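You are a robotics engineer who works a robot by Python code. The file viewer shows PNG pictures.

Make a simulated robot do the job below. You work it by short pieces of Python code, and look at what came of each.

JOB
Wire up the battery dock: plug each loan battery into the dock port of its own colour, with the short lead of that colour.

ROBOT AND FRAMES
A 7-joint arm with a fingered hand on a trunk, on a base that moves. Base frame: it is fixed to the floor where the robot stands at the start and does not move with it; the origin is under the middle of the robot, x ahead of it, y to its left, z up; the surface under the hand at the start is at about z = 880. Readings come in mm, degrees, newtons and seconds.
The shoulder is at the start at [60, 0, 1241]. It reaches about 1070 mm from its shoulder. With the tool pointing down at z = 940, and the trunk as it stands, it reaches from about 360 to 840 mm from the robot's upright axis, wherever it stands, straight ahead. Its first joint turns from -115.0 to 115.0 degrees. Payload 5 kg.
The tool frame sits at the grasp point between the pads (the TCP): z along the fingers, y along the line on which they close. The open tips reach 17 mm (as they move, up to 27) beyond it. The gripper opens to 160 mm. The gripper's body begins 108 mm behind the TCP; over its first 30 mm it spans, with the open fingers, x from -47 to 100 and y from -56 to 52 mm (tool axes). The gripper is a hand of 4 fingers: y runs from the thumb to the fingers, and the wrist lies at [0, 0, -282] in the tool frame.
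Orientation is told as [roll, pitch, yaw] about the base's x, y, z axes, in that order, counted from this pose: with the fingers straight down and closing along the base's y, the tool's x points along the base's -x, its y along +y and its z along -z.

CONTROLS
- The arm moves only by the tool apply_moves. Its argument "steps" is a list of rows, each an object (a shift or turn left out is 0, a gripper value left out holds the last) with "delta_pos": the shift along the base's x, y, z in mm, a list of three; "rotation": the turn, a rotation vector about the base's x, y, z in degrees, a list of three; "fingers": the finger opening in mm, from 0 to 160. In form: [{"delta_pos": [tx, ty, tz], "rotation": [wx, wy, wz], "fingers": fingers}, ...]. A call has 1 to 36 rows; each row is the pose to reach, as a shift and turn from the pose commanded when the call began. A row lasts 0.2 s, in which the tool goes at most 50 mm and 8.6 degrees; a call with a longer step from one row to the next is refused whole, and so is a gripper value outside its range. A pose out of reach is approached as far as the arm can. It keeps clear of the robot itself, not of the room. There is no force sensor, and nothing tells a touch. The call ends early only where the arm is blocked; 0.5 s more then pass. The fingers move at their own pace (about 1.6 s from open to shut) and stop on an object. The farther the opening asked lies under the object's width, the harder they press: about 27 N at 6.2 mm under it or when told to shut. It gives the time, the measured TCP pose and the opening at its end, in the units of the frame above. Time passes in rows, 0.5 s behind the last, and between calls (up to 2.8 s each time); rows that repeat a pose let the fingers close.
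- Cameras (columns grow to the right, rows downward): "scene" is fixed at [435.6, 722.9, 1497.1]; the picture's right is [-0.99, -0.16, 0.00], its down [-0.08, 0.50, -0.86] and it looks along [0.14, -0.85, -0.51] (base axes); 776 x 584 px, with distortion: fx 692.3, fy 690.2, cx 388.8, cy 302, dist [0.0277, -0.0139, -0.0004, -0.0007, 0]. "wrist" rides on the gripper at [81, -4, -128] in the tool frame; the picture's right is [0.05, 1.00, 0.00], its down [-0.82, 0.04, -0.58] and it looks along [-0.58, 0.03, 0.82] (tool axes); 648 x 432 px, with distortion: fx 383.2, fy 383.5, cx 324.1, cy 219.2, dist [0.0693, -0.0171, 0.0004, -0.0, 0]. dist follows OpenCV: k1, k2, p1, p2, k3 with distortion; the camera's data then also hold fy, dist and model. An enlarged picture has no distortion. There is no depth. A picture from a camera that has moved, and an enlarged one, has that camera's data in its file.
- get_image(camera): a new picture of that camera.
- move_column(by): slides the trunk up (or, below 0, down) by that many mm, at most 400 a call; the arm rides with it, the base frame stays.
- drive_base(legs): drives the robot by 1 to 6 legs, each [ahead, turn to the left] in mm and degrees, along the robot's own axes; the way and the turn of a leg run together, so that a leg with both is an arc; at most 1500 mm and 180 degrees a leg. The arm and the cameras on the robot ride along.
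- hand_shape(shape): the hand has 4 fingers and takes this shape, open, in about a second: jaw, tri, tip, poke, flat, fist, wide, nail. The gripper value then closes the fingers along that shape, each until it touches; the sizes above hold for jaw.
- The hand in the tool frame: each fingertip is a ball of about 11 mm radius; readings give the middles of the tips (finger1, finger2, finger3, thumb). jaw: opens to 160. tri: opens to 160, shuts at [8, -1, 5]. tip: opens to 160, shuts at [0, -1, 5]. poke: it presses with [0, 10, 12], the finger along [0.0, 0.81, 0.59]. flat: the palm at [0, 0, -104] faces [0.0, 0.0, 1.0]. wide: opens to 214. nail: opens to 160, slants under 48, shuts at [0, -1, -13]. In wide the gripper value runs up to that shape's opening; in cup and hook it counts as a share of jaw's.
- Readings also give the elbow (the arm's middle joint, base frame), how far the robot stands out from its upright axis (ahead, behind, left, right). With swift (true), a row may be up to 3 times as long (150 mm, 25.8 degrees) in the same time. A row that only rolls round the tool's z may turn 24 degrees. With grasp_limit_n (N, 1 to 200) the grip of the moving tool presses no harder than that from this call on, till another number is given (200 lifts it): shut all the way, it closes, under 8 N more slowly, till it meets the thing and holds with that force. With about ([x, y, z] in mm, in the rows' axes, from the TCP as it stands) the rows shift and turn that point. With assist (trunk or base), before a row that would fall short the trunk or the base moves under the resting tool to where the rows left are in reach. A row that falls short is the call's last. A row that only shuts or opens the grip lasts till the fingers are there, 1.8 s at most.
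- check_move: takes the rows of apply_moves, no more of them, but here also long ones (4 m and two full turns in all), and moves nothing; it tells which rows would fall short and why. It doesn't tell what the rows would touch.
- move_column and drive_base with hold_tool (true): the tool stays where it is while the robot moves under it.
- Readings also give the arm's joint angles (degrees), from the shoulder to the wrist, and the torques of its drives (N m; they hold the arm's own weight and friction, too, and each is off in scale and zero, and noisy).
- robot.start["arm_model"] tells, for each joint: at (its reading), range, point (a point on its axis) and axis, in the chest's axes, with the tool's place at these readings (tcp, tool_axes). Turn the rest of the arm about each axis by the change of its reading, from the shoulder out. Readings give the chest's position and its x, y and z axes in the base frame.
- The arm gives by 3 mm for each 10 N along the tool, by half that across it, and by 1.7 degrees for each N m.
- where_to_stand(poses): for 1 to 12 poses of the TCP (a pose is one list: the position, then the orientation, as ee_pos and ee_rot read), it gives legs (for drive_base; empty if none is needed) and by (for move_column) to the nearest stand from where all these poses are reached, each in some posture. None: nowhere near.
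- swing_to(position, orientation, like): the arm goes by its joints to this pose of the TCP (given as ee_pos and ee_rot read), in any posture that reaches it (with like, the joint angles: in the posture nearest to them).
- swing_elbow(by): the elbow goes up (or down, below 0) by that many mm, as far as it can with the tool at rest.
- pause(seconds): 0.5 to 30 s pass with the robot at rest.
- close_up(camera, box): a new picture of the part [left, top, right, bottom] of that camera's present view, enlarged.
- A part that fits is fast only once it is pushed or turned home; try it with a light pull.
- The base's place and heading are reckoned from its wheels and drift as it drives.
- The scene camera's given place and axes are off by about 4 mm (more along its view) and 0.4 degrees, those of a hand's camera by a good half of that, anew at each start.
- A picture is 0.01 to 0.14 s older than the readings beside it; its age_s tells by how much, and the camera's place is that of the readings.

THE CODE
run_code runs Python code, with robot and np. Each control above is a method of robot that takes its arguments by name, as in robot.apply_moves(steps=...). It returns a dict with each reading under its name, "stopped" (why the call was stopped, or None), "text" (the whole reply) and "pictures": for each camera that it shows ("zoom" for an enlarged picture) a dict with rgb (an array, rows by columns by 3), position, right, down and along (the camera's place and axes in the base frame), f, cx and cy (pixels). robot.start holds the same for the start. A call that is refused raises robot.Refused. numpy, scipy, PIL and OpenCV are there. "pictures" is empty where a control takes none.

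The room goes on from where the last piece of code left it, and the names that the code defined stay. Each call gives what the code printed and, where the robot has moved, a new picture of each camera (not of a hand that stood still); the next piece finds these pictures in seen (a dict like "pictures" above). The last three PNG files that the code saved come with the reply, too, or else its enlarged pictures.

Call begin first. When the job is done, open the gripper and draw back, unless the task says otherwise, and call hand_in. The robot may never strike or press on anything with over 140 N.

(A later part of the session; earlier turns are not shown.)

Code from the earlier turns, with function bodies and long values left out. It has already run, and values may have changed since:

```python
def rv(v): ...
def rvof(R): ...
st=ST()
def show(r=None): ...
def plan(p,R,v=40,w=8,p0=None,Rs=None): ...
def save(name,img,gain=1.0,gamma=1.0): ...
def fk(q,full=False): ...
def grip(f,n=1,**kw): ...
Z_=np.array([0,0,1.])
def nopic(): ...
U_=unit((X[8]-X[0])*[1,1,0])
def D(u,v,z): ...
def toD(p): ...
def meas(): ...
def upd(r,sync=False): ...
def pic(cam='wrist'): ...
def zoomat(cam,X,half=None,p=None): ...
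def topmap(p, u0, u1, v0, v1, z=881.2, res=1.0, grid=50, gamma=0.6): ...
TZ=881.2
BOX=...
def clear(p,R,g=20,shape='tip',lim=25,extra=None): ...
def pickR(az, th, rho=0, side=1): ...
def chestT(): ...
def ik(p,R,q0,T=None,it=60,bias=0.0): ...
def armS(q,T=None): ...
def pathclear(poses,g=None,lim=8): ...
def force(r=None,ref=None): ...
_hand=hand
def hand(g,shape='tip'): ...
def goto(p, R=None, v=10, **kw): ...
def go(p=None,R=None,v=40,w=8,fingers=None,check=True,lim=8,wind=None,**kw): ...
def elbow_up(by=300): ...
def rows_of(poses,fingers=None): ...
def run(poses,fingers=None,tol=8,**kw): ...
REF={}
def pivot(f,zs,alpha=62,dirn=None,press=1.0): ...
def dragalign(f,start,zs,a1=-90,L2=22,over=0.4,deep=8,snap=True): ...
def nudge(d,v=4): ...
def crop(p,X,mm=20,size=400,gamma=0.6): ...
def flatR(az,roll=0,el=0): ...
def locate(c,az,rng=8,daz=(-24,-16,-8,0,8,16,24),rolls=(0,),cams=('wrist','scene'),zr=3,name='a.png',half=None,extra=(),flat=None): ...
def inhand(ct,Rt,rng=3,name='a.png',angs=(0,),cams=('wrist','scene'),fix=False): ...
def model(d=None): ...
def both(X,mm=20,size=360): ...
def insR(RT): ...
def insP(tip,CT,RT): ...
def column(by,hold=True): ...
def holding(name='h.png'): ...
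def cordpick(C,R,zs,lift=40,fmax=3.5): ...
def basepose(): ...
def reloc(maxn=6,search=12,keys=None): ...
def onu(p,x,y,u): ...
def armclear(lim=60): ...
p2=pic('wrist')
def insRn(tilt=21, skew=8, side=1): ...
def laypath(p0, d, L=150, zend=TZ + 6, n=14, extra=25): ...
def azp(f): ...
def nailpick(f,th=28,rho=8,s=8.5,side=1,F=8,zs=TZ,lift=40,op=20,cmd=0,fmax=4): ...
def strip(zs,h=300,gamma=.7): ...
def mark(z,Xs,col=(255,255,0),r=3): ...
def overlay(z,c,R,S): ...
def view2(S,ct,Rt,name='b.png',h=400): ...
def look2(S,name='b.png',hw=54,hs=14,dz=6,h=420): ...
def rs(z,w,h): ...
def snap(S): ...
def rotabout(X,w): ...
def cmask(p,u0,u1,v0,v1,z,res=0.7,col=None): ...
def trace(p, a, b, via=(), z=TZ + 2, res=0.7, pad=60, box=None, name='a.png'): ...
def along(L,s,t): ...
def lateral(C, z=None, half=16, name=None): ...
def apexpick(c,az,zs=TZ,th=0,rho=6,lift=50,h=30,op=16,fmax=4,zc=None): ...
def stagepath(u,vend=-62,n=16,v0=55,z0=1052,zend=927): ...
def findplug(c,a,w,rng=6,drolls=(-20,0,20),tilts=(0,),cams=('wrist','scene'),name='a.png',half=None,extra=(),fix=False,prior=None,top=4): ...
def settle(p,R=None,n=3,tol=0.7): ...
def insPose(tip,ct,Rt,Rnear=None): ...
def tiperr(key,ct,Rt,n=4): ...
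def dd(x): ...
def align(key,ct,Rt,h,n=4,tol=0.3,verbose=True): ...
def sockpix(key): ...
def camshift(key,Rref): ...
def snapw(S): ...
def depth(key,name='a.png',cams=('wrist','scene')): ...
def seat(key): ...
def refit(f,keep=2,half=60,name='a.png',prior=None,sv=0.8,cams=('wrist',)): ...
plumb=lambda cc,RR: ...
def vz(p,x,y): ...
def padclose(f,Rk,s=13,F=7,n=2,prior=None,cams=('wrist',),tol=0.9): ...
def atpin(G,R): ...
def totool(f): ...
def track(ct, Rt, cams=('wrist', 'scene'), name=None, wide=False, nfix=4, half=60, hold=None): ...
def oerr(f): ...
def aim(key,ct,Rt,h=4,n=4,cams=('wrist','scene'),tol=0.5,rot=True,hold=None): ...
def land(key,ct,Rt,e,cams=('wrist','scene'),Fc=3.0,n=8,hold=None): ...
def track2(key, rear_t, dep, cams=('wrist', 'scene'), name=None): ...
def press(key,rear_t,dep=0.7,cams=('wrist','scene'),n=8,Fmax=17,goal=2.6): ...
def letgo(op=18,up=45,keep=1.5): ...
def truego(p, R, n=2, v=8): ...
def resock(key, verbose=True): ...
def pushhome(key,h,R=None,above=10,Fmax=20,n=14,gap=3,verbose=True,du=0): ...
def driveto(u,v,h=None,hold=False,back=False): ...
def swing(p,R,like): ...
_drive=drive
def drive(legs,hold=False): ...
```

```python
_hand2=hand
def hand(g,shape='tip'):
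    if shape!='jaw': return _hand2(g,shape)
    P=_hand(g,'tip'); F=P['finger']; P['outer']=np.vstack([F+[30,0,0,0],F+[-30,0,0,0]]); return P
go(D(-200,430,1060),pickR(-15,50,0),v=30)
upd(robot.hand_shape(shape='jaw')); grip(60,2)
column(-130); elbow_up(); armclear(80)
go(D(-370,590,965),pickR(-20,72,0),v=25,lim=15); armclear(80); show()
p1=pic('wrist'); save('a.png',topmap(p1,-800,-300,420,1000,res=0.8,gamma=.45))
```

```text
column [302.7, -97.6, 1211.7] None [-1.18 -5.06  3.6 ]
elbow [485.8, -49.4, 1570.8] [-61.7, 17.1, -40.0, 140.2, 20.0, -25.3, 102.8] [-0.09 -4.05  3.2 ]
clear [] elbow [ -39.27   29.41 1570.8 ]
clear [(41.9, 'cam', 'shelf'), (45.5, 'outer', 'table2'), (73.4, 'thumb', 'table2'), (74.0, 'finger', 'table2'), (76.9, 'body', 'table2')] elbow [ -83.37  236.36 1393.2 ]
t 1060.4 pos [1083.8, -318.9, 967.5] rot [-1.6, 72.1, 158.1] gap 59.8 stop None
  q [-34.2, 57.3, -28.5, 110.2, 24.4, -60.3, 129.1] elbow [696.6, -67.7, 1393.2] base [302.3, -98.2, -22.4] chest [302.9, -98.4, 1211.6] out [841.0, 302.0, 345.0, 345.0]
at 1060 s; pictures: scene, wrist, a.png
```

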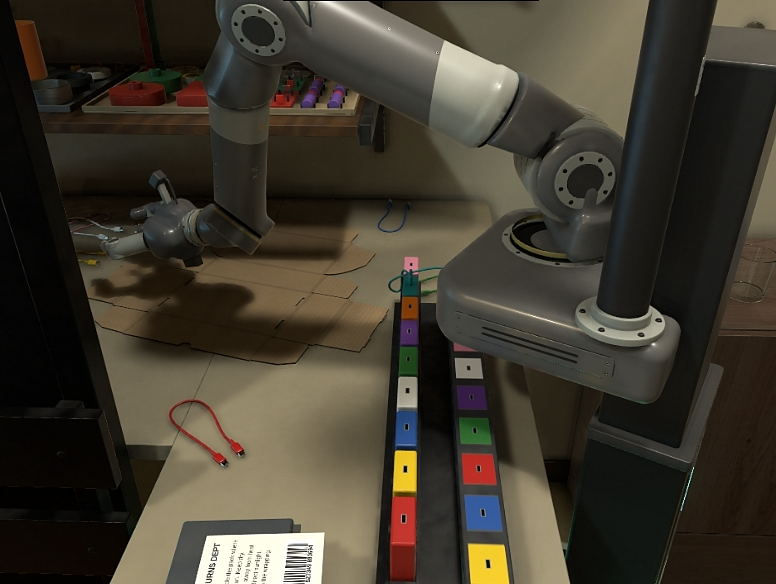

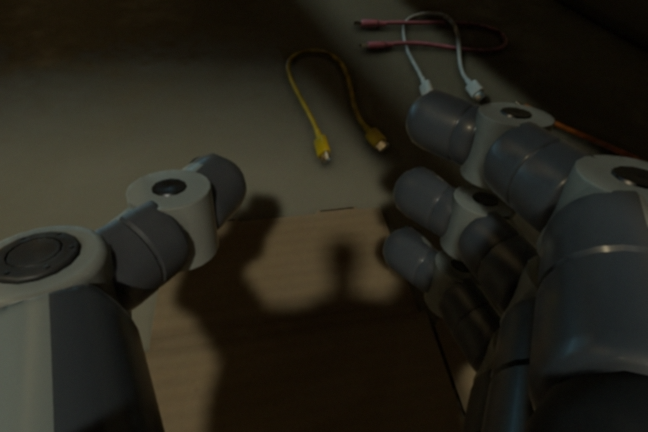

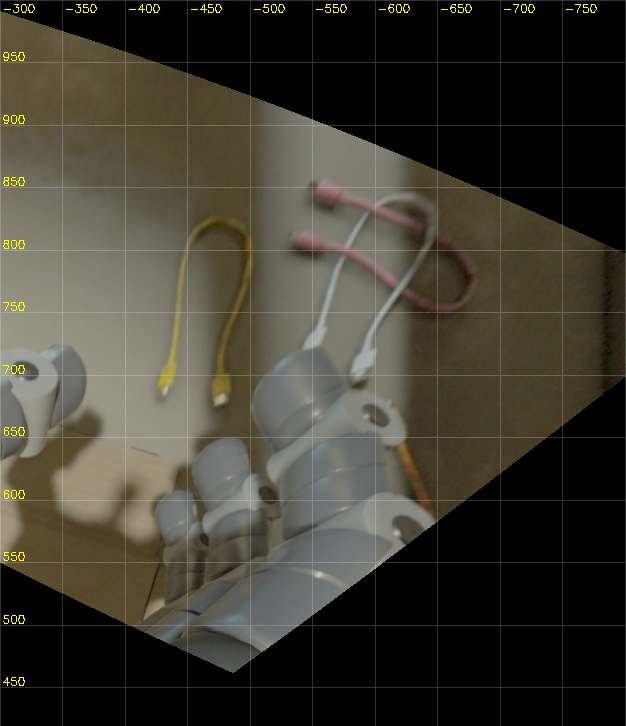

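```python
z=zoomat('wrist',D(-600,800,883),90); save('c.png',z['rgb'],gamma=.4)
go(D(-470,470,965),pickR(-38,72,0),v=25,lim=15,fingers=110); armclear(60)
p2=pic('wrist'); save('a.png',topmap(p2,-800,-400,380,800,res=0.7,gamma=.45))
save('b.png',topmap(seen['scene'] if False else pic('scene'),-800,80,80,800,res=1.3,grid=100))
```

```text
!! stopped None err 8.306149836125385 0.5598225272764912
clock: 1062.3
ee_pos: [978.7, -434.3, 969.9]
ee_rot: [-1.7, 72.2, 140.1]
finger_gap: 107.5
shape: jaw
fingertips: [[30.6, 64.9, 6.0], [-0.8, 65.1, 6.5], [-30.1, 64.5, 6.9], [-0.8, -68.1, 3.6]]
joint angles: [-31.5, 56.1, -31.7, 119.2, 36.7, -62.3, 129.8]
joint torques: [0.86, -22.87, -7.84, -4.54, 0.81, -1.2, -0.11]
elbow: [694.4, -88.3, 1400.3]
joints allow a turn about the tool's z of: [140.0, -160.0]
trunk travel left (down, up): [-820.0, 170.0]
robot x, y, heading: [302.3, -98.2, -22.4]
stands out: [795.0, 302.0, 345.0, 345.0]
chest position: [303.1, -98.1, 1211.1]
chest axes: [[0.9248, -0.3805, 0.0001], [0.3805, 0.9248, -0.0003], [0.0, 0.0003, 1.0]]
Traceback (most recent call last):
  File "code185", line 2, in <module>
    go(D(-470,470,965),pickR(-38,72,0),v=25,lim=15,fingers=110); armclear(60)
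    ~~^^^^^^^^^^^^^^^^^^^^^^^^^^^^^^^^^^^^^^^^^^^^^^^^^^^^^^^^^
  File "code47", line 29, in go
    return run(P,fingers,**kw)
  File "code49", line 27, in run
    upd(r,True); raise RuntimeError('move fell short')
                 ^^^^^^^^^^^^^^^^^^^^^^^^^^^^^^^^^^^^^
RuntimeError: move fell short
at 1062 s; pictures: scene, wrist, c.png
```

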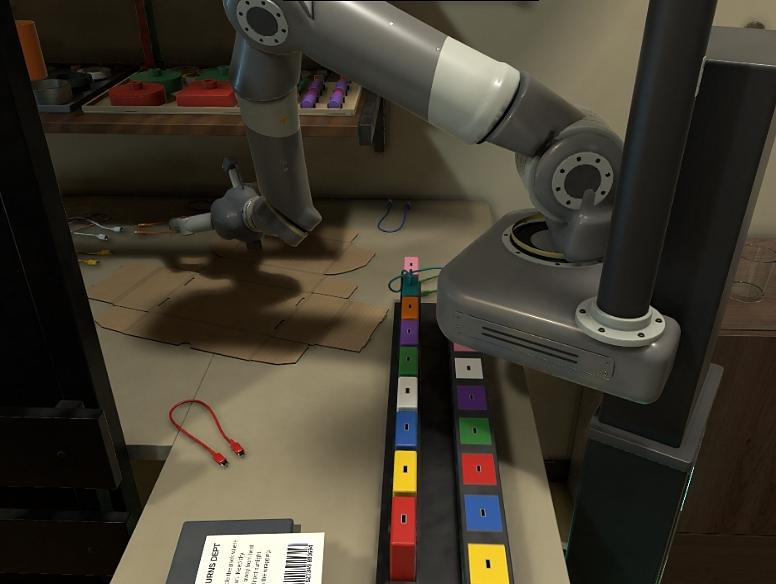

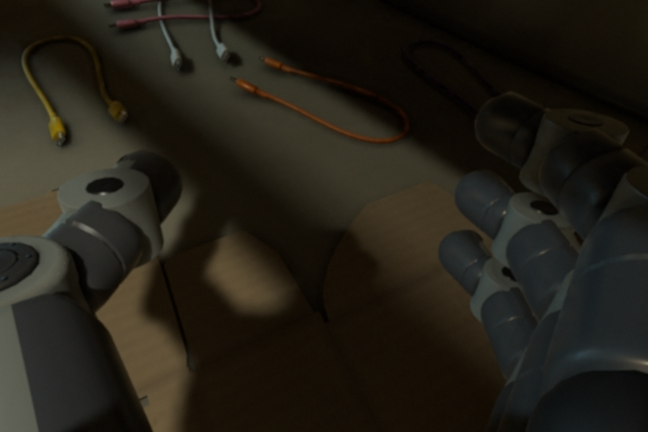

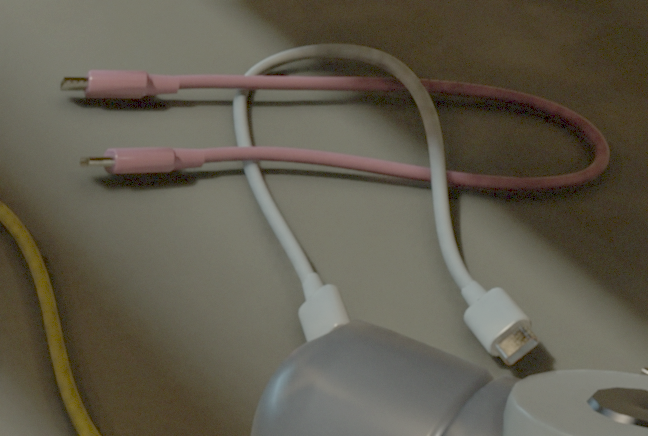

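```python
st.R=pickR(-38,72,0); armclear(60)
p2=pic('wrist'); save('a.png',topmap(p2,-800,-400,380,800,res=0.7,gamma=.4))
save('b.png',topmap(pic('scene'),-800,80,80,800,res=1.3,grid=100))
```

```text
clear [(29.6, 'cam', 'shelf'), (47.6, 'outer', 'table2'), (49.0, 'fore', 'shelf'), (52.3, 'outer', 'table'), (58.2, 'body', 'shelf')] elbow [-103.54  231.64 1400.3 ]
at 1062 s; pictures: a.png, b.png
```

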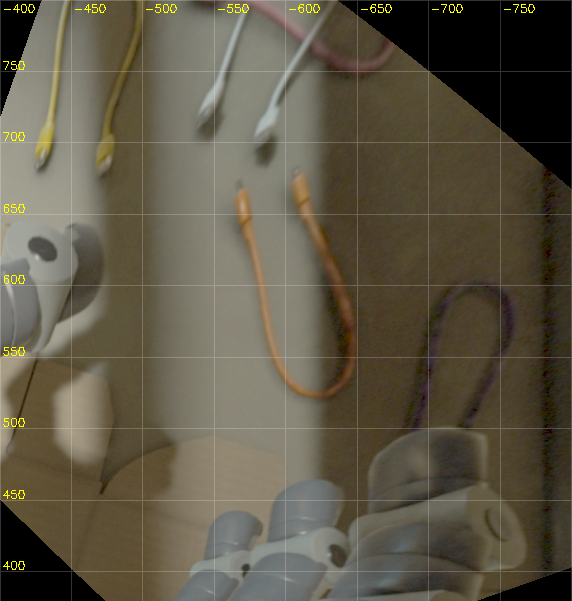

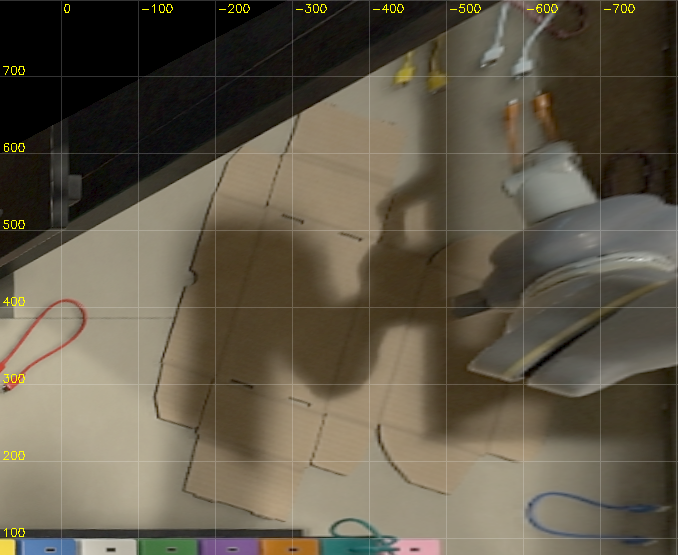

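```python
BOX['wall']=[(-1500,-780),(-1500,1500),(0,2500)]
print({k:v.round(2) for k,v in REF.items()})
def F3(): return np.array([-30.,11,6])
def atf3(X,R): return np.array(X)-R@F3()
def radial(X,off=0):
    cp,cR=chestT(); s=cp+cR@[60,0,0]; d=X-s; return np.degrees(np.arctan2(d[1],d[0]))+off
def arm2(lim=45):
    pm,Rm=meas(); c=[x for x in clear(pm,Rm,st.last['finger_gap'],st.last['shape'],lim,armS(st.last['joint angles'])) if not(x[1] in('outer','finger','thumb') and x[2].startswith('table'))]; return c
st.col='yellow'; grip(0,1,grasp_limit_n=5); print(st.last['fingertips'])
X=D(-431,697,TZ+3); Rk=pickR(radial(X),68,0)
go(atf3(D(-425,670,TZ+45),Rk),Rk,v=25,lim=12); column(-40); print(arm2())
f=locate(X,185,rng=12,daz=(-24,-12,0,12,24),rolls=(-60,-30,0,30,60,90),cams=('wrist',),zr=1,half=60)
```

```text
{'pink': array([0.46, 0.26, 0.28], dtype=float32), 'teal': array([0.14, 0.44, 0.42], dtype=float32), 'orange': array([0.61, 0.31, 0.08], dtype=float32), 'purple': array([0.35, 0.21, 0.44], dtype=float32), 'green': array([0.25, 0.52, 0.24], dtype=float32), 'white': array([0.35, 0.34, 0.31], dtype=float32), 'blue': array([0.17, 0.3 , 0.52], dtype=float32), 'yellow': array([0.5 , 0.42, 0.08], dtype=float32), 'red': array([0.66, 0.19, 0.16], dtype=float32)}
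[[29.2, 7.7, 6.7], [0.4, 8.2, 6.7], [-29.6, 7.9, 6.1], [-0.6, -12.5, 5.1]]
Traceback (most recent call last):
  File "code187", line 11, in <module>
    go(atf3(D(-425,670,TZ+45),Rk),Rk,v=25,lim=12); column(-40); print(arm2())
    ~~^^^^^^^^^^^^^^^^^^^^^^^^^^^^^^^^^^^^^^^^^^^
  File "code47", line 25, in go
    if wc: raise RuntimeError(f'path not clear: {wc}')
           ^^^^^^^^^^^^^^^^^^^^^^^^^^^^^^^^^^^^^^^^^^^
RuntimeError: path not clear: {('fore', 'shelf'): 24.4}
at 1067 s; pictures: scene, wrist
```

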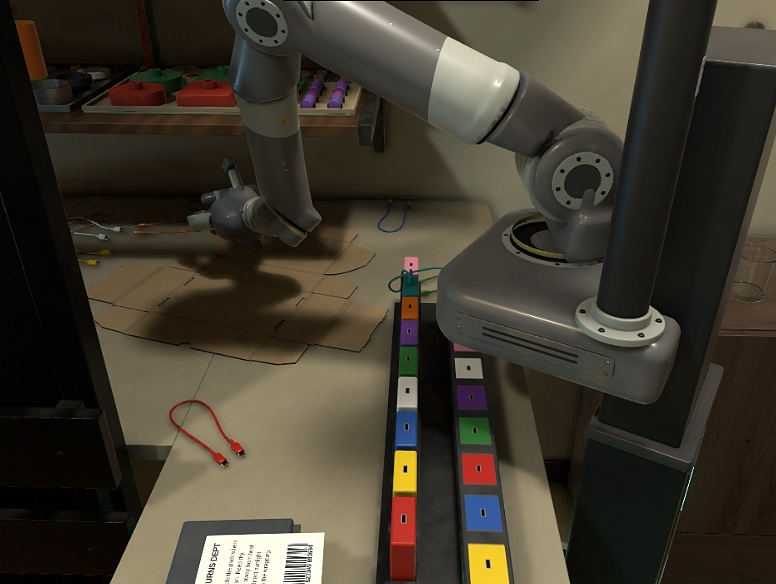

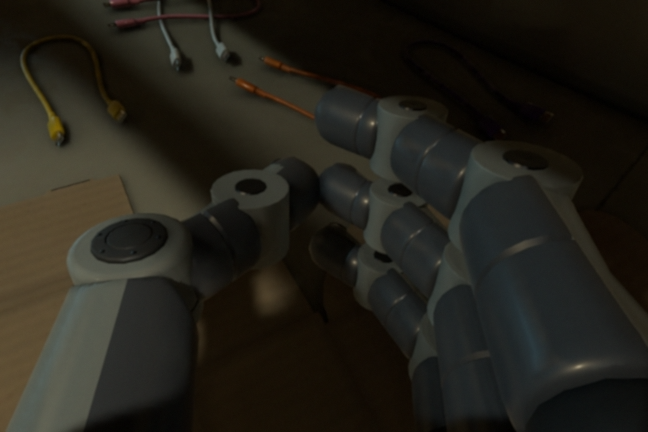

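```python
column(-45); print(arm2())
X=D(-431,697,TZ+3); Rk=pickR(radial(X,-18),70,0)
go(atf3(D(-420,672,TZ+40),Rk),Rk,v=25,lim=12); print(arm2())
f=locate(X,185,rng=12,daz=(-24,-12,0,12,24),rolls=(-60,-30,0,30,60,90),cams=('wrist',),zr=1,half=60)
```

```text
column [302.0, -96.7, 1165.2] None [ 0.2  0.  -1. ]
[(30.4, 'cam', 'shelf')]
[]
c [1191.33 -367.87  883.19] D [-442.13  690.39  883.19] az -165.9 el -7.2 roll -61.5 score 0.23 offs [-0.   -0.   -0.01]
at 1071 s; pictures: scene, wrist, a.png
```

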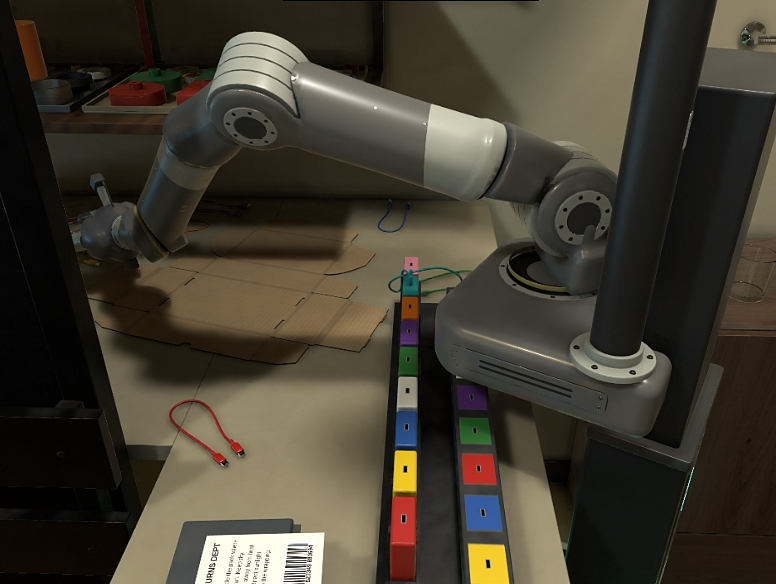

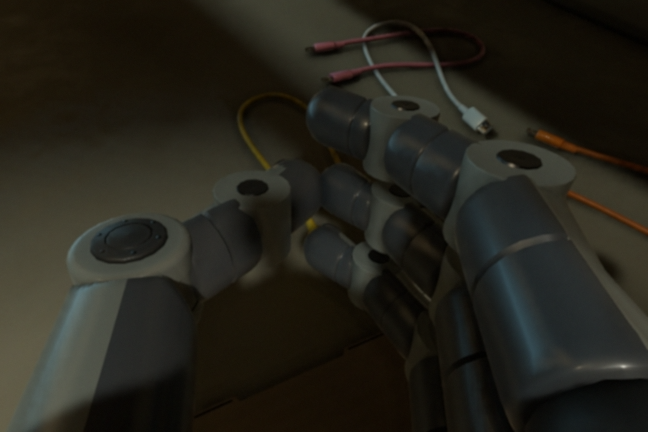

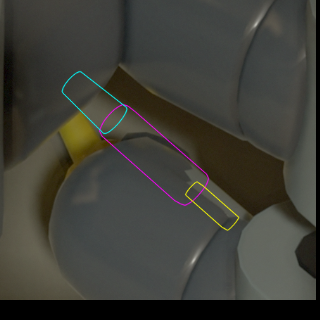

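```python
grip(56,2); print(st.last['fingertips'])
def F3(): return np.array(st.f3)
st.f3=np.array([-30,st.last['fingertips'][2][1],6.3])
p=pic('wrist'); save('b.png',topmap(p,-500,-380,640,760,z=TZ+4,res=0.3,grid=20,gamma=.4))
f=locate(D(-431,690,TZ+4),185,rng=10,daz=(-24,-12,0,12,24),rolls=(-60,-30,0,30,60,90),cams=('wrist',),zr=1,half=60)
```

```text
[[29.3, 37.9, 6.0], [-0.6, 38.6, 6.9], [-30.2, 37.9, 5.9], [0.3, -40.1, 4.2]]
c [1190.81 -357.66  877.98] D [-431.94  691.13  877.98] az 171.4 el 2.0 roll 38.8 score 0.73 offs [ 0.   -0.   -0.01]
at 1072 s; pictures: scene, wrist, b.png, a.png
```

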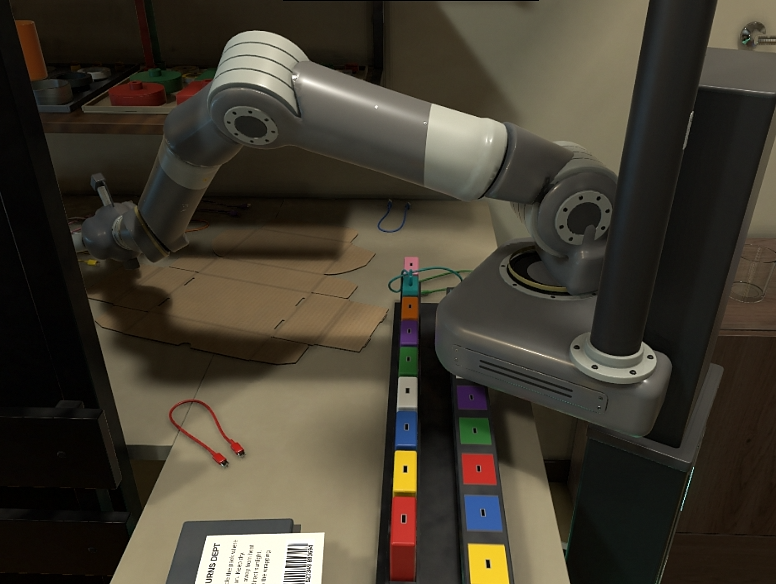

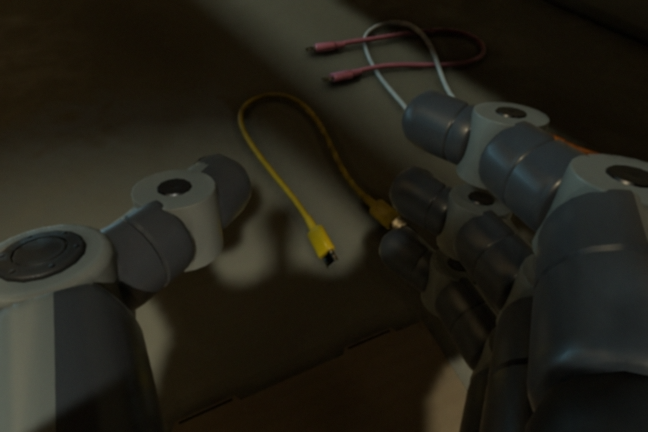

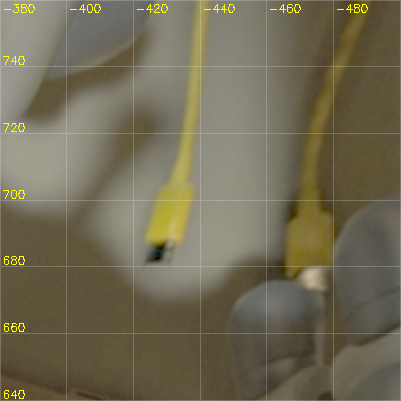

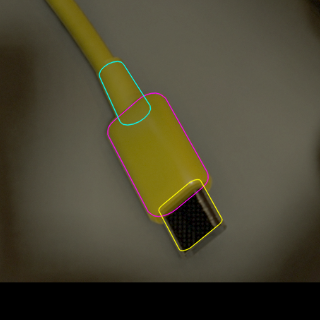

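```python
def f3pos(): pm,Rm=meas(); return pm+Rm@F3()
def f3goto(X,R=None,v=12,check=False,**kw):
    R=st.R if R is None else R; return goto(atf3(X,R),R,v=v,check=check,**kw)
f3goto(D(-400,695,TZ+30)); f3goto(D(-400,695,TZ+15),v=6)
ref=st.last
for i in range(12):
    run([(st.p-1.5*Z_,st.R)]); F=force(ref=ref); print(toD(f3pos()),F.round(1),st.last['fingertips'][2])
    if F[2]>4.5: break
nopic()
```

```text
[-400.77  697.18  895.03] [-0.8  0.   0.7] [-30.2, 37.9, 5.9]
[-399.69  697.06  893.23] [-1.   0.4  0.6] [-30.2, 37.9, 5.9]
[-400.89  696.11  891.63] [-0.1  0.1  0.3] [-30.2, 37.9, 5.9]
[-400.04  697.38  890.38] [-0.3 -0.1  0.9] [-30.2, 37.9, 5.9]
[-399.6   698.18  889.6 ] [-0.7 -0.2  2.3] [-30.7, 39.5, 6.3]
[-399.46  698.16  889.59] [-0.9 -0.3  4.4] [-30.7, 39.5, 6.3]
[-399.69  697.89  889.49] [ 0.3 -0.5  7.2] [-29.8, 37.6, 5.3]
at 1078 s; pictures: scene, wrist, n.png
```

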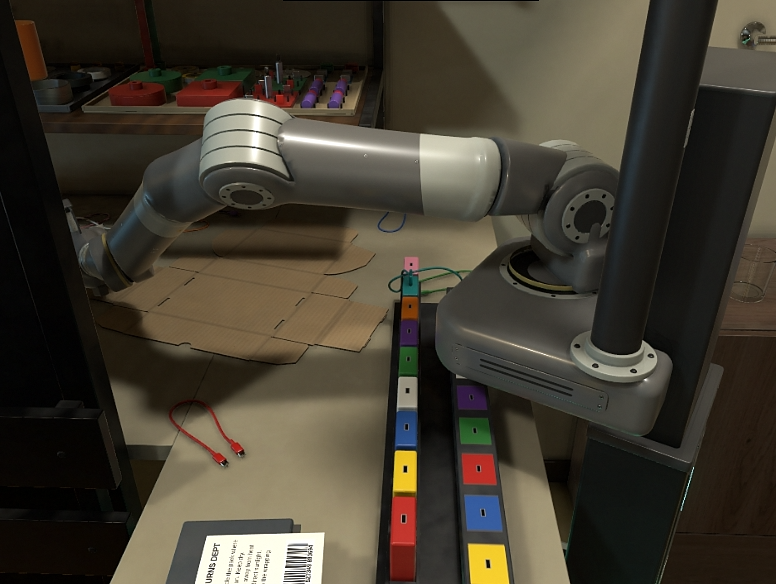

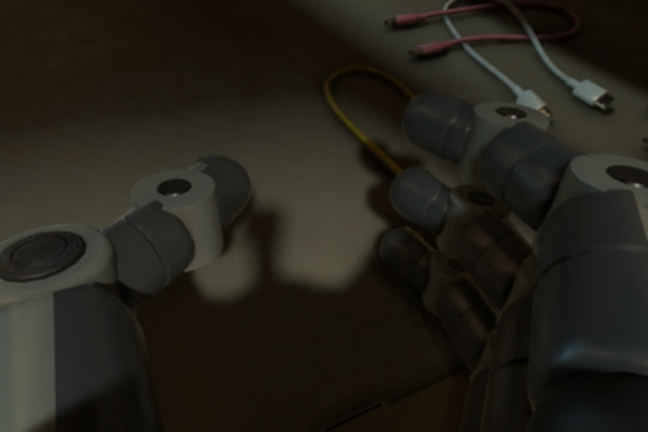

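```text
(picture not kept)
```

```python
ZF=889.7
def presson(u,v,zc=6,Fp=4.5,R=None,start=12):
    R=st.R if R is None else R
    if f3pos()[2]<ZF+zc+start-2: run(plan(st.p+Z_*(ZF+zc+start+4-f3pos()[2]),st.R,v=10),tol=12)
    f3goto(D(u,v,ZF+zc+start),R); settle(atf3(D(u,v,ZF+zc+6),R),n=2); ref=st.last; st.ref=ref
    for i in range(12):
        run([(st.p-1.4*Z_,st.R)],tol=12); F=force(ref=ref)
        if F[2]>Fp: break
    print('pressed at',toD(f3pos()),F.round(1))
def dragto(pts,Rs=None,v=8):
    # keep the commanded height; pts: (u,v) of the fingertip
    off=st.p+st.R@F3()-f3pos(); X=st.p+st.R@F3(); Rc=st.R; P=[]
    for k,q in enumerate(pts):
        Y=D(q[0],q[1],0)+off; Y[2]=X[2]; Rn=Rc if Rs is None else Rs[k]; w=rvof(Rn@Rc.T); n=int(max(np.linalg.norm(Y-X)/v,np.linalg.norm(w)/3,1))+1
        for t in np.linspace(0,1,n+1)[1:]: Rq=rv(w*t)@Rc; P.append((X+(Y-X)*t-Rq@F3(),Rq))
        X,Rc=Y,Rn
    wc={k:d for k,d in pathclear(P,None,10).items() if not(k[0] in('outer','finger','thumb') and k[1].startswith('table'))}
    if wc: raise RuntimeError(f'drag not clear {wc}')
    t=robot.check_move(steps=rows_of(P[:36]))['text']
    if 'every row is in reach' not in t: raise RuntimeError(t[:400])
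    run(P,tol=12); print('dragged to',toD(f3pos()),arm2())
presson(-431.5,696.5); dragto([(-370,700)])
save('a.png',zoomat('wrist',f3pos()-Z_*10,110)['rgb'],gamma=.4)
```

```text
pressed at [-432.12  695.08  894.67] [ 0.1 -0.1  5.9]
dragged to [-369.73  698.53  892.8 ] [(37.2, 'body', 'table2'), (43.6, 'fore', 'panel')]
at 1087 s; pictures: scene, wrist, a.png
```

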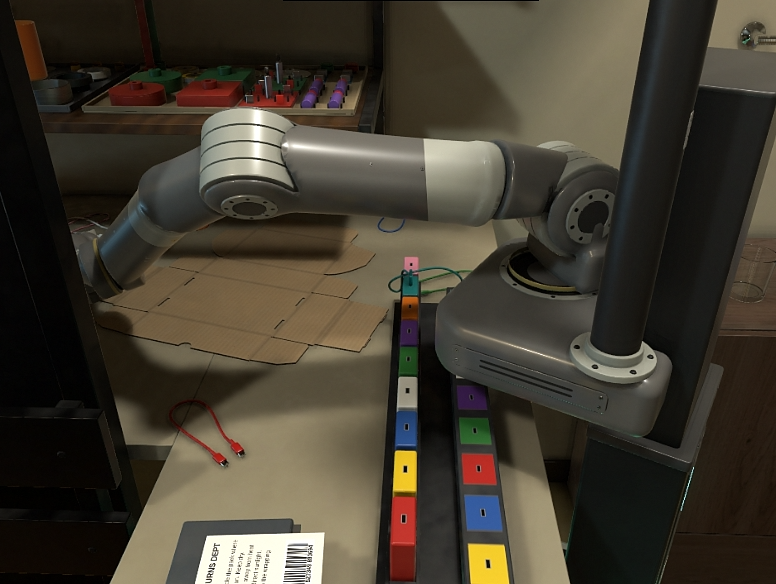

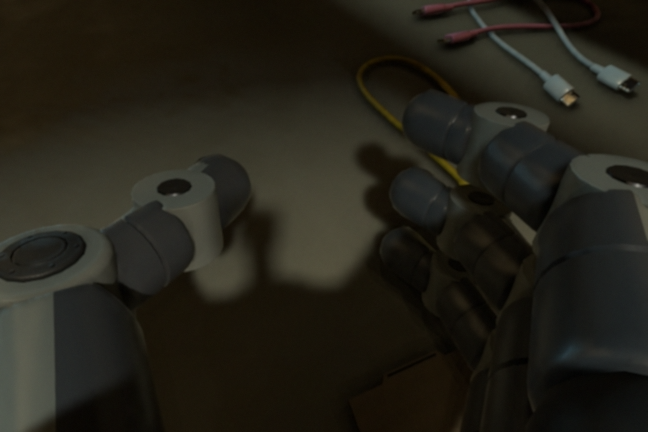

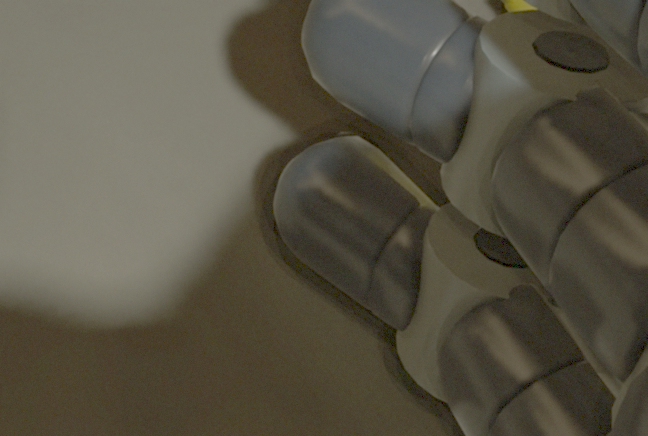

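```python
def elbow_family(p=None,R=None,q=None,span=60,step=6):
    if p is None: p,R=meas()
    q0=np.array(st.last['joint angles'] if q is None else q,float); out=[]
    for sg in (1,-1):
        q=q0.copy(); prev=None
        for k in range(span//step+1):
            if k or sg==1:
                S=armS(q); cl=min([d for d,a,b in clear(p,R,20,st.last['shape'],150,S) if a in('upper','fore')]+[150]); out.append((sg*k,cl,S['upper'][-1,:3].copy(),q.copy()))
            pp,RR,pts,axs=fk(q,True); J=np.r_[np.cross(axs,pp-pts).T/300,axs.T]; nv=np.linalg.svd(J)[2][-1]
            if prev is None: nv=nv*np.sign(nv[2])*sg
            elif nv@prev<0: nv=-nv
            prev=nv; q,e=ik(p,R,q+nv*step*1.5)
            if e>5e-3: break
    return sorted(out,key=lambda t:t[0])
def best_elbow(need=55,verbose=True):
    Fm=elbow_family(); cur=[t for t in Fm if t[0]==0][0]
    if cur[1]>=need: return cur[1]
    # only the branch on which the height changes one way
    zs=np.array([t[2][2] for t in Fm]); i0=[t[0] for t in Fm].index(0); ok=[i0]
    for sg in (1,-1):
        i=i0; d0=None
        while 0<=i+sg<len(Fm):
            d=np.sign(zs[i+sg]-zs[i]); d0=d if d0 is None else d0
            if d!=d0: break
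            i+=sg; ok.append(i)
    b=max([Fm[i] for i in ok],key=lambda t:min(t[1],need+25)-0.5*abs(t[0]))
    dz=b[2][2]-cur[2][2]
    if abs(dz)>6 and b[1]>cur[1]+4: upd(robot.swing_elbow(by=float(dz)))
    if verbose: print('elbow',round(cur[1]),'->',round(b[1]),'dz',round(dz),toD(np.array(st.oR@st.last['elbow']+st.ot)).round(),arm2(50))
    return b[1]
run(plan(st.p+Z_*30,st.R,v=10),tol=12)
print([(t[0],round(t[1]),toD(t[2]).round().tolist()) for t in elbow_family()[::2]])
best_elbow(70)
save('a.png',topmap(pic('wrist'),-560,-340,640,880,z=TZ+2,res=0.5,grid=20,gamma=.4))
```

```text
[(-10, 13, [69.0, 245.0, 1188.0]), (-8, 15, [65.0, 246.0, 1196.0]), (-6, 17, [60.0, 247.0, 1206.0]), (-4, 22, [52.0, 249.0, 1219.0]), (-2, 30, [39.0, 250.0, 1237.0]), (0, 45, [17.0, 252.0, 1263.0]), (2, 70, [-18.0, 253.0, 1288.0]), (4, 101, [-59.0, 251.0, 1308.0]), (6, 114, [-102.0, 248.0, 1320.0]), (8, 114, [-146.0, 243.0, 1322.0]), (10, 106, [-190.0, 236.0, 1315.0])]
elbow 45 -> 101 dz 46 [ -42.  253. 1300.] []
at 1089 s; pictures: scene, wrist, a.png
```

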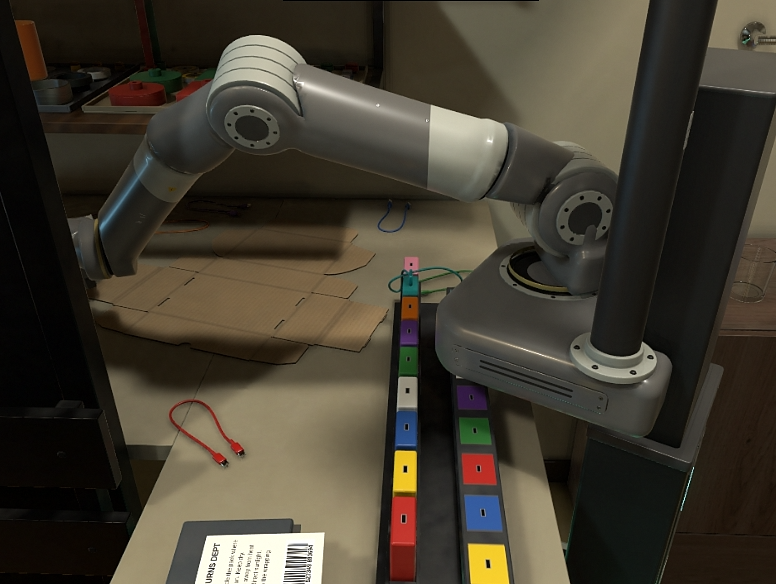

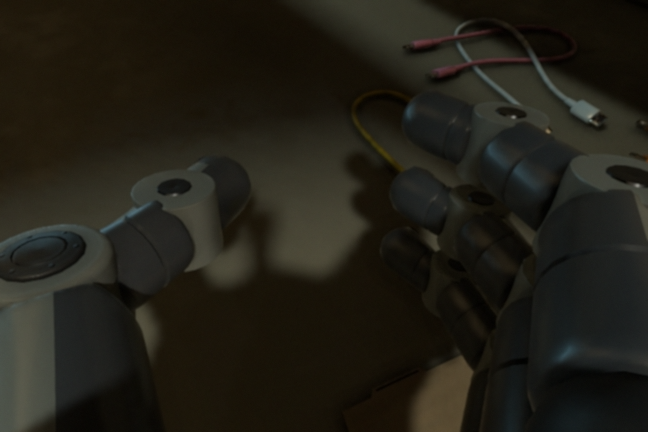

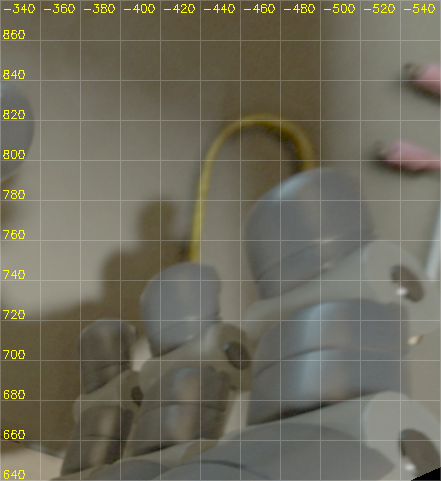

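```python
def hookat(u,v,R,Fp=2.2,h=22):
    run(plan(st.p+Z_*max(0,ZF+h-f3pos()[2]),st.R,v=10),tol=12)
    go(atf3(D(u,v,ZF+h),R)+(st.p-meas()[0]),R,v=20,lim=8); best_elbow(45)
    settle(atf3(D(u,v,ZF+5),R),n=2); ref=st.ref=st.last
    for i in range(10):
        run([(st.p-1.3*Z_,st.R)],tol=12); F=force(ref=ref)
        if F[2]>Fp and f3pos()[2]<ZF+1.5: break
    print('down at',toD(f3pos()),F.round(1),arm2())
def drags(pts,offs,leans):
    for q,o,l in zip(pts,offs,leans):
        dragto([q],[pickR(radial(D(q[0],q[1],TZ),o),l,0)]); best_elbow(50)
X=D(-470,800,TZ); hookat(-470,800,pickR(radial(X,-12),66,0))
drags([(-420,812),(-365,800)],[-8,-5],[64,62])
save('a.png',zoomat('wrist',f3pos()-Z_*10,160)['rgb'],gamma=.4)
```

```text
down at [-469.55  798.94  890.61] [-2.1  0.3 11.4] [(42.4, 'body', 'table2')]
dragged to [-423.92  812.38  889.82] [(44.5, 'body', 'table2')]
dragged to [-367.52  801.69  891.29] []
at 1102 s; pictures: scene, wrist, a.png
```

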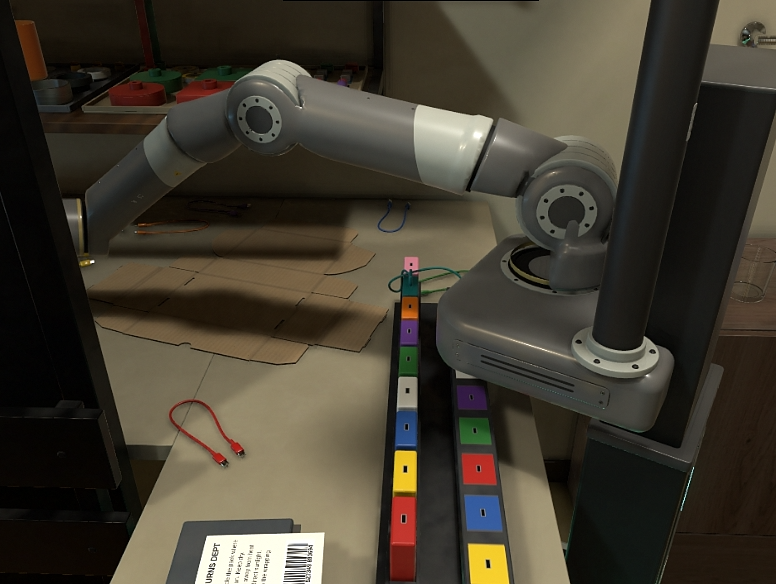

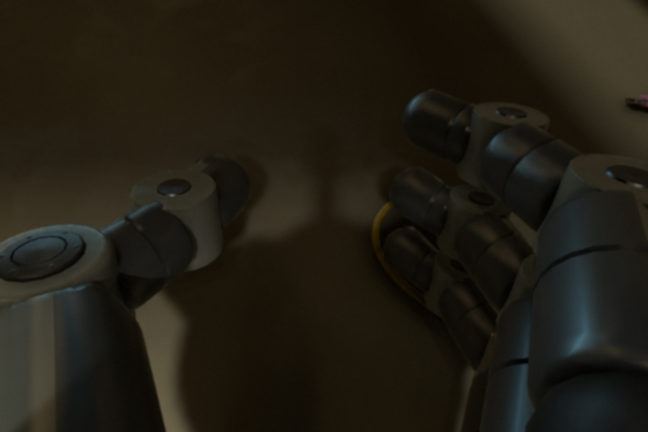

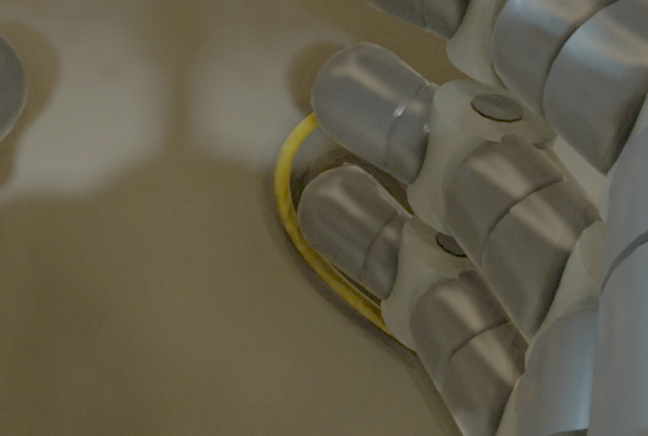

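```python
def hookat(u,v,R,Fp=2.5,h=22):
    run(plan(st.p+Z_*max(0,ZF+h-f3pos()[2]),st.R,v=10),tol=12)
    go(atf3(D(u,v,ZF+h),R)+(st.p-meas()[0]),R,v=20,lim=8); best_elbow(45)
    settle(atf3(D(u,v,ZF+5),R),n=2); ref=st.ref=st.last
    for i in range(10):
        run([(st.p-1.3*Z_,st.R)],tol=12); F=force(ref=ref)
        if (F[2]>Fp and f3pos()[2]<ZF+3) or F[2]>7: break
    print('down at',toD(f3pos()),F.round(1),arm2())
run([(st.p+3*Z_,st.R)],tol=12)
drags([(-300,775),(-240,735),(-190,690)],[-3,0,0],[60,58,55])
run(plan(st.p+Z_*60,st.R,v=10),tol=12); grip(110,2)
p=pic('wrist'); save('a.png',topmap(p,-400,-100,600,880,z=TZ+2,res=0.6,grid=50,gamma=.4))
```

```text
dragged to [-300.    774.98  891.49] []
dragged to [-238.74  735.98  892.34] []
dragged to [-190.98  690.86  891.73] []
at 1112 s; pictures: scene, wrist, a.png
```

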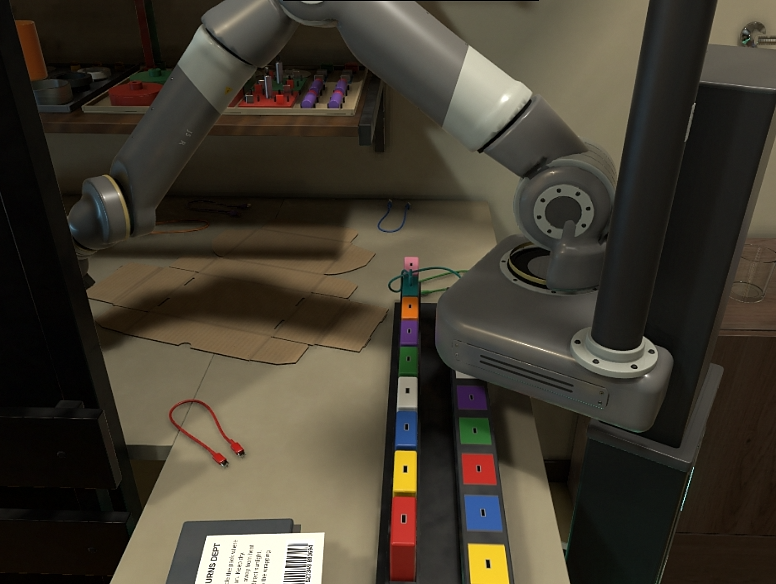

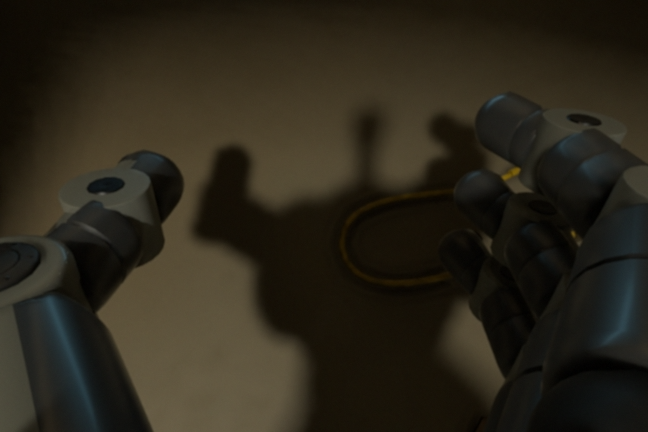

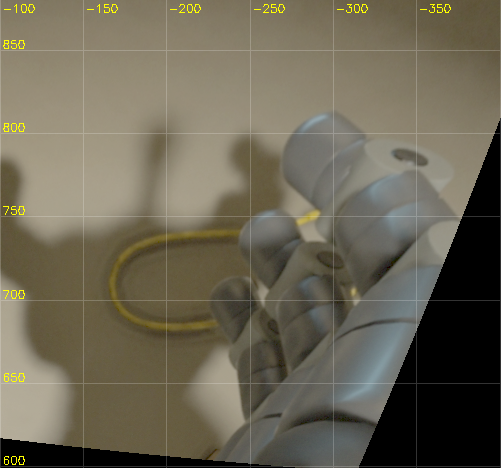

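```python
go(D(-167,680,TZ+90),pickR(5,22,6),v=25,lim=10); best_elbow(70)
apexpick((-167,708),5,th=20,rho=7,lift=40)
go(D(-150,620,1100),pickR(5,15,3),v=20); best_elbow(70)
go(D(-60,400,1110),pickR(7,0,0),v=25); print(arm2(80))
```

```text
elbow 63 -> 104 dz 21 [ -55.  221. 1378.] []
lateral [[1.2, 1.0], [1.2, 1.0], [-2.2, 1.0]]
touch True [ 1.41 -1.55  1.94]
0.0 [[29.7, 124.0, -14.8], [-0.4, 6.8, -10.4], [-29.8, 121.3, -12.5], [0.1, -10.9, -13.6]]
cord above tips 1.0
[(52.5, 'thumb', 'panel'), (68.7, 'body', 'panel'), (72.9, 'fore', 'panel')]
at 1133 s; pictures: scene, wrist, l.png, h.png
```

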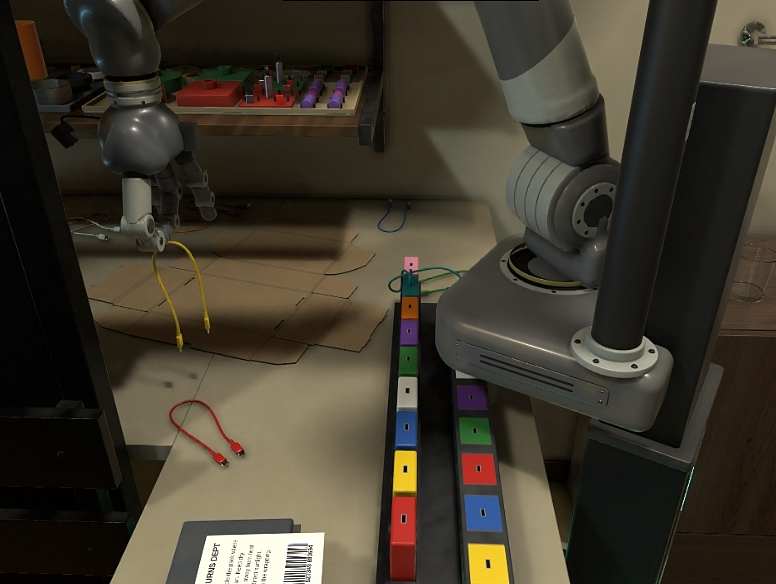

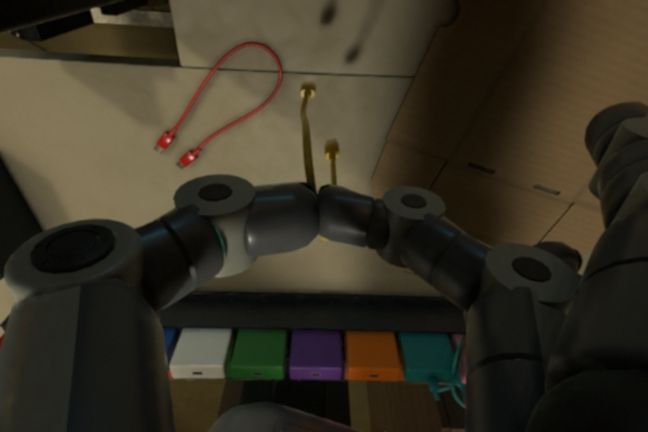

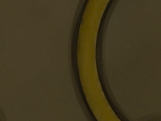

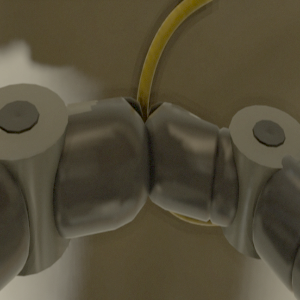

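```python
def lay(u,v,d,R=None,zs=TZ,z0=158,up=70):
    R=st.R if R is None else R
    go(D(u,v,st.p[2]),R,v=25); go(D(u,v,zs+z0+10),v=15); go(D(u,v,zs+z0),v=8)
    P=laypath(st.p,d,L=135,zend=zs+7,extra=15); wc=pathclear(P[:-2],4,3)
    if wc: raise RuntimeError(str(wc))
    run(P); grip(26,2); run(plan(st.p+Z_*up,st.R,v=15))
go(D(0,280,1110),v=25)
lay(195,228,-U_,pickR(7,0,5))
nopic()
```

```text
at 1150 s; pictures: scene, wrist, n.png
```

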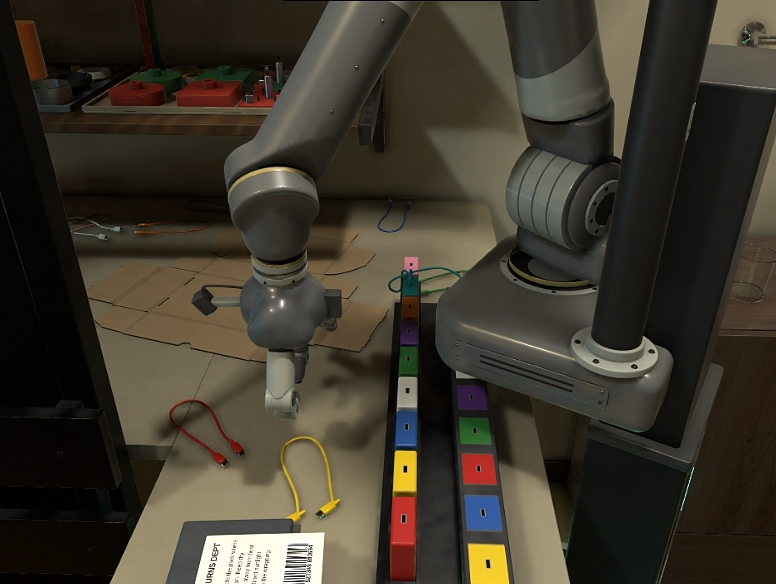

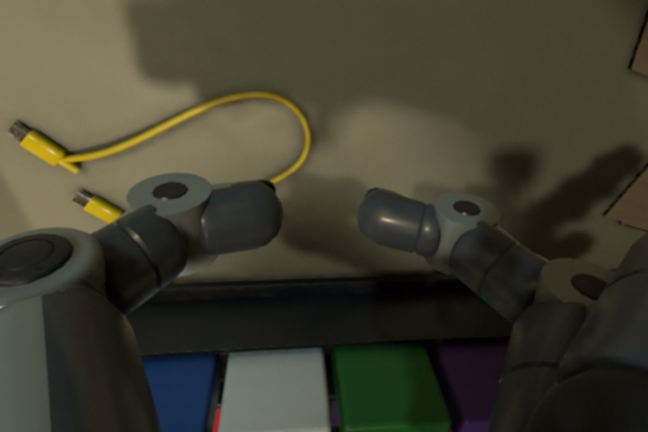

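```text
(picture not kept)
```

```python
def armcl(p,R,q): return min([d for d,a,b in clear(p,R,20,st.last['shape'],150,armS(q)) if a in('upper','fore')]+[150])
def best_elbow(need=55,nxt=None,verbose=True):
    pm,Rm=meas(); q0=np.array(st.last['joint angles'],float)
    def score(q,c):
        if nxt is None: return c
        qn,e=ik(nxt[0],nxt[1],q); return min(c,armcl(nxt[0],nxt[1],qn)) if e<5e-3 else -50
    c0=score(q0,armcl(pm,Rm,q0))
    if c0>=need: return c0
    Fm=elbow_family(); zs=np.array([t[2][2] for t in Fm]); i0=[t[0] for t in Fm].index(0); cand=[(min(c0,need+20),c0,i0)]
    for sg in (1,-1):
        i=i0; d0=None
        while 0<=i+sg<len(Fm):
            d=np.sign(zs[i+sg]-zs[i]); d0=d if d0 is None else d0
            if d!=d0 or Fm[i+sg][1]<min(15,Fm[i0][1]): break
            i+=sg; c=score(Fm[i][3],Fm[i][1]); cand.append((min(c,need+20)-0.7*abs(Fm[i][0]),c,i))
    _,c,i=max(cand); dz=zs[i]-zs[i0]
    if abs(dz)>5 and c>c0+3:
        upd(robot.swing_elbow(by=float(dz)))
        if verbose: print('  elbow',round(c0),'->',round(c),'dz',round(dz),toD(st.oR@st.last['elbow']+st.ot).round())
    return c
def hop(u,v,off,lean,h=30,lim=2):
    X=D(u,v,ZF+h); R=pickR(radial(X,off),lean,0); p=atf3(X,R)+(st.p-meas()[0]); best_elbow(45,(p,R)); go(p,R,v=20,w=5,lim=lim); print('hop',(u,v),arm2(35))
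def drags(pts,offs,leans):
    for q,o,l in zip(pts,offs,leans):
        X=D(q[0],q[1],ZF); R=pickR(radial(X,o),l,0); best_elbow(45,(atf3(X,R),R)); dragto([q],[R])
go(D(-120,400,1020),pickR(-5,35,0),v=30)
upd(robot.hand_shape(shape='jaw')); grip(56,2)
hop(-300,520,-10,58,60); hop(-400,540,-18,68,40); hop(-470,545,-20,72,30); hop(-530,545,-20,73,25); hop(-580,545,-20,73,25)
st.col='orange'; save('a.png',topmap(pic('wrist'),-760,-480,460,740,z=TZ+2,res=0.6,grid=20,gamma=.35))
```

```text
hop (-300, 520) []
hop (-400, 540) []
hop (-470, 545) []
hop (-530, 545) []
hop (-580, 545) []
at 1163 s; pictures: scene, wrist, a.png
```

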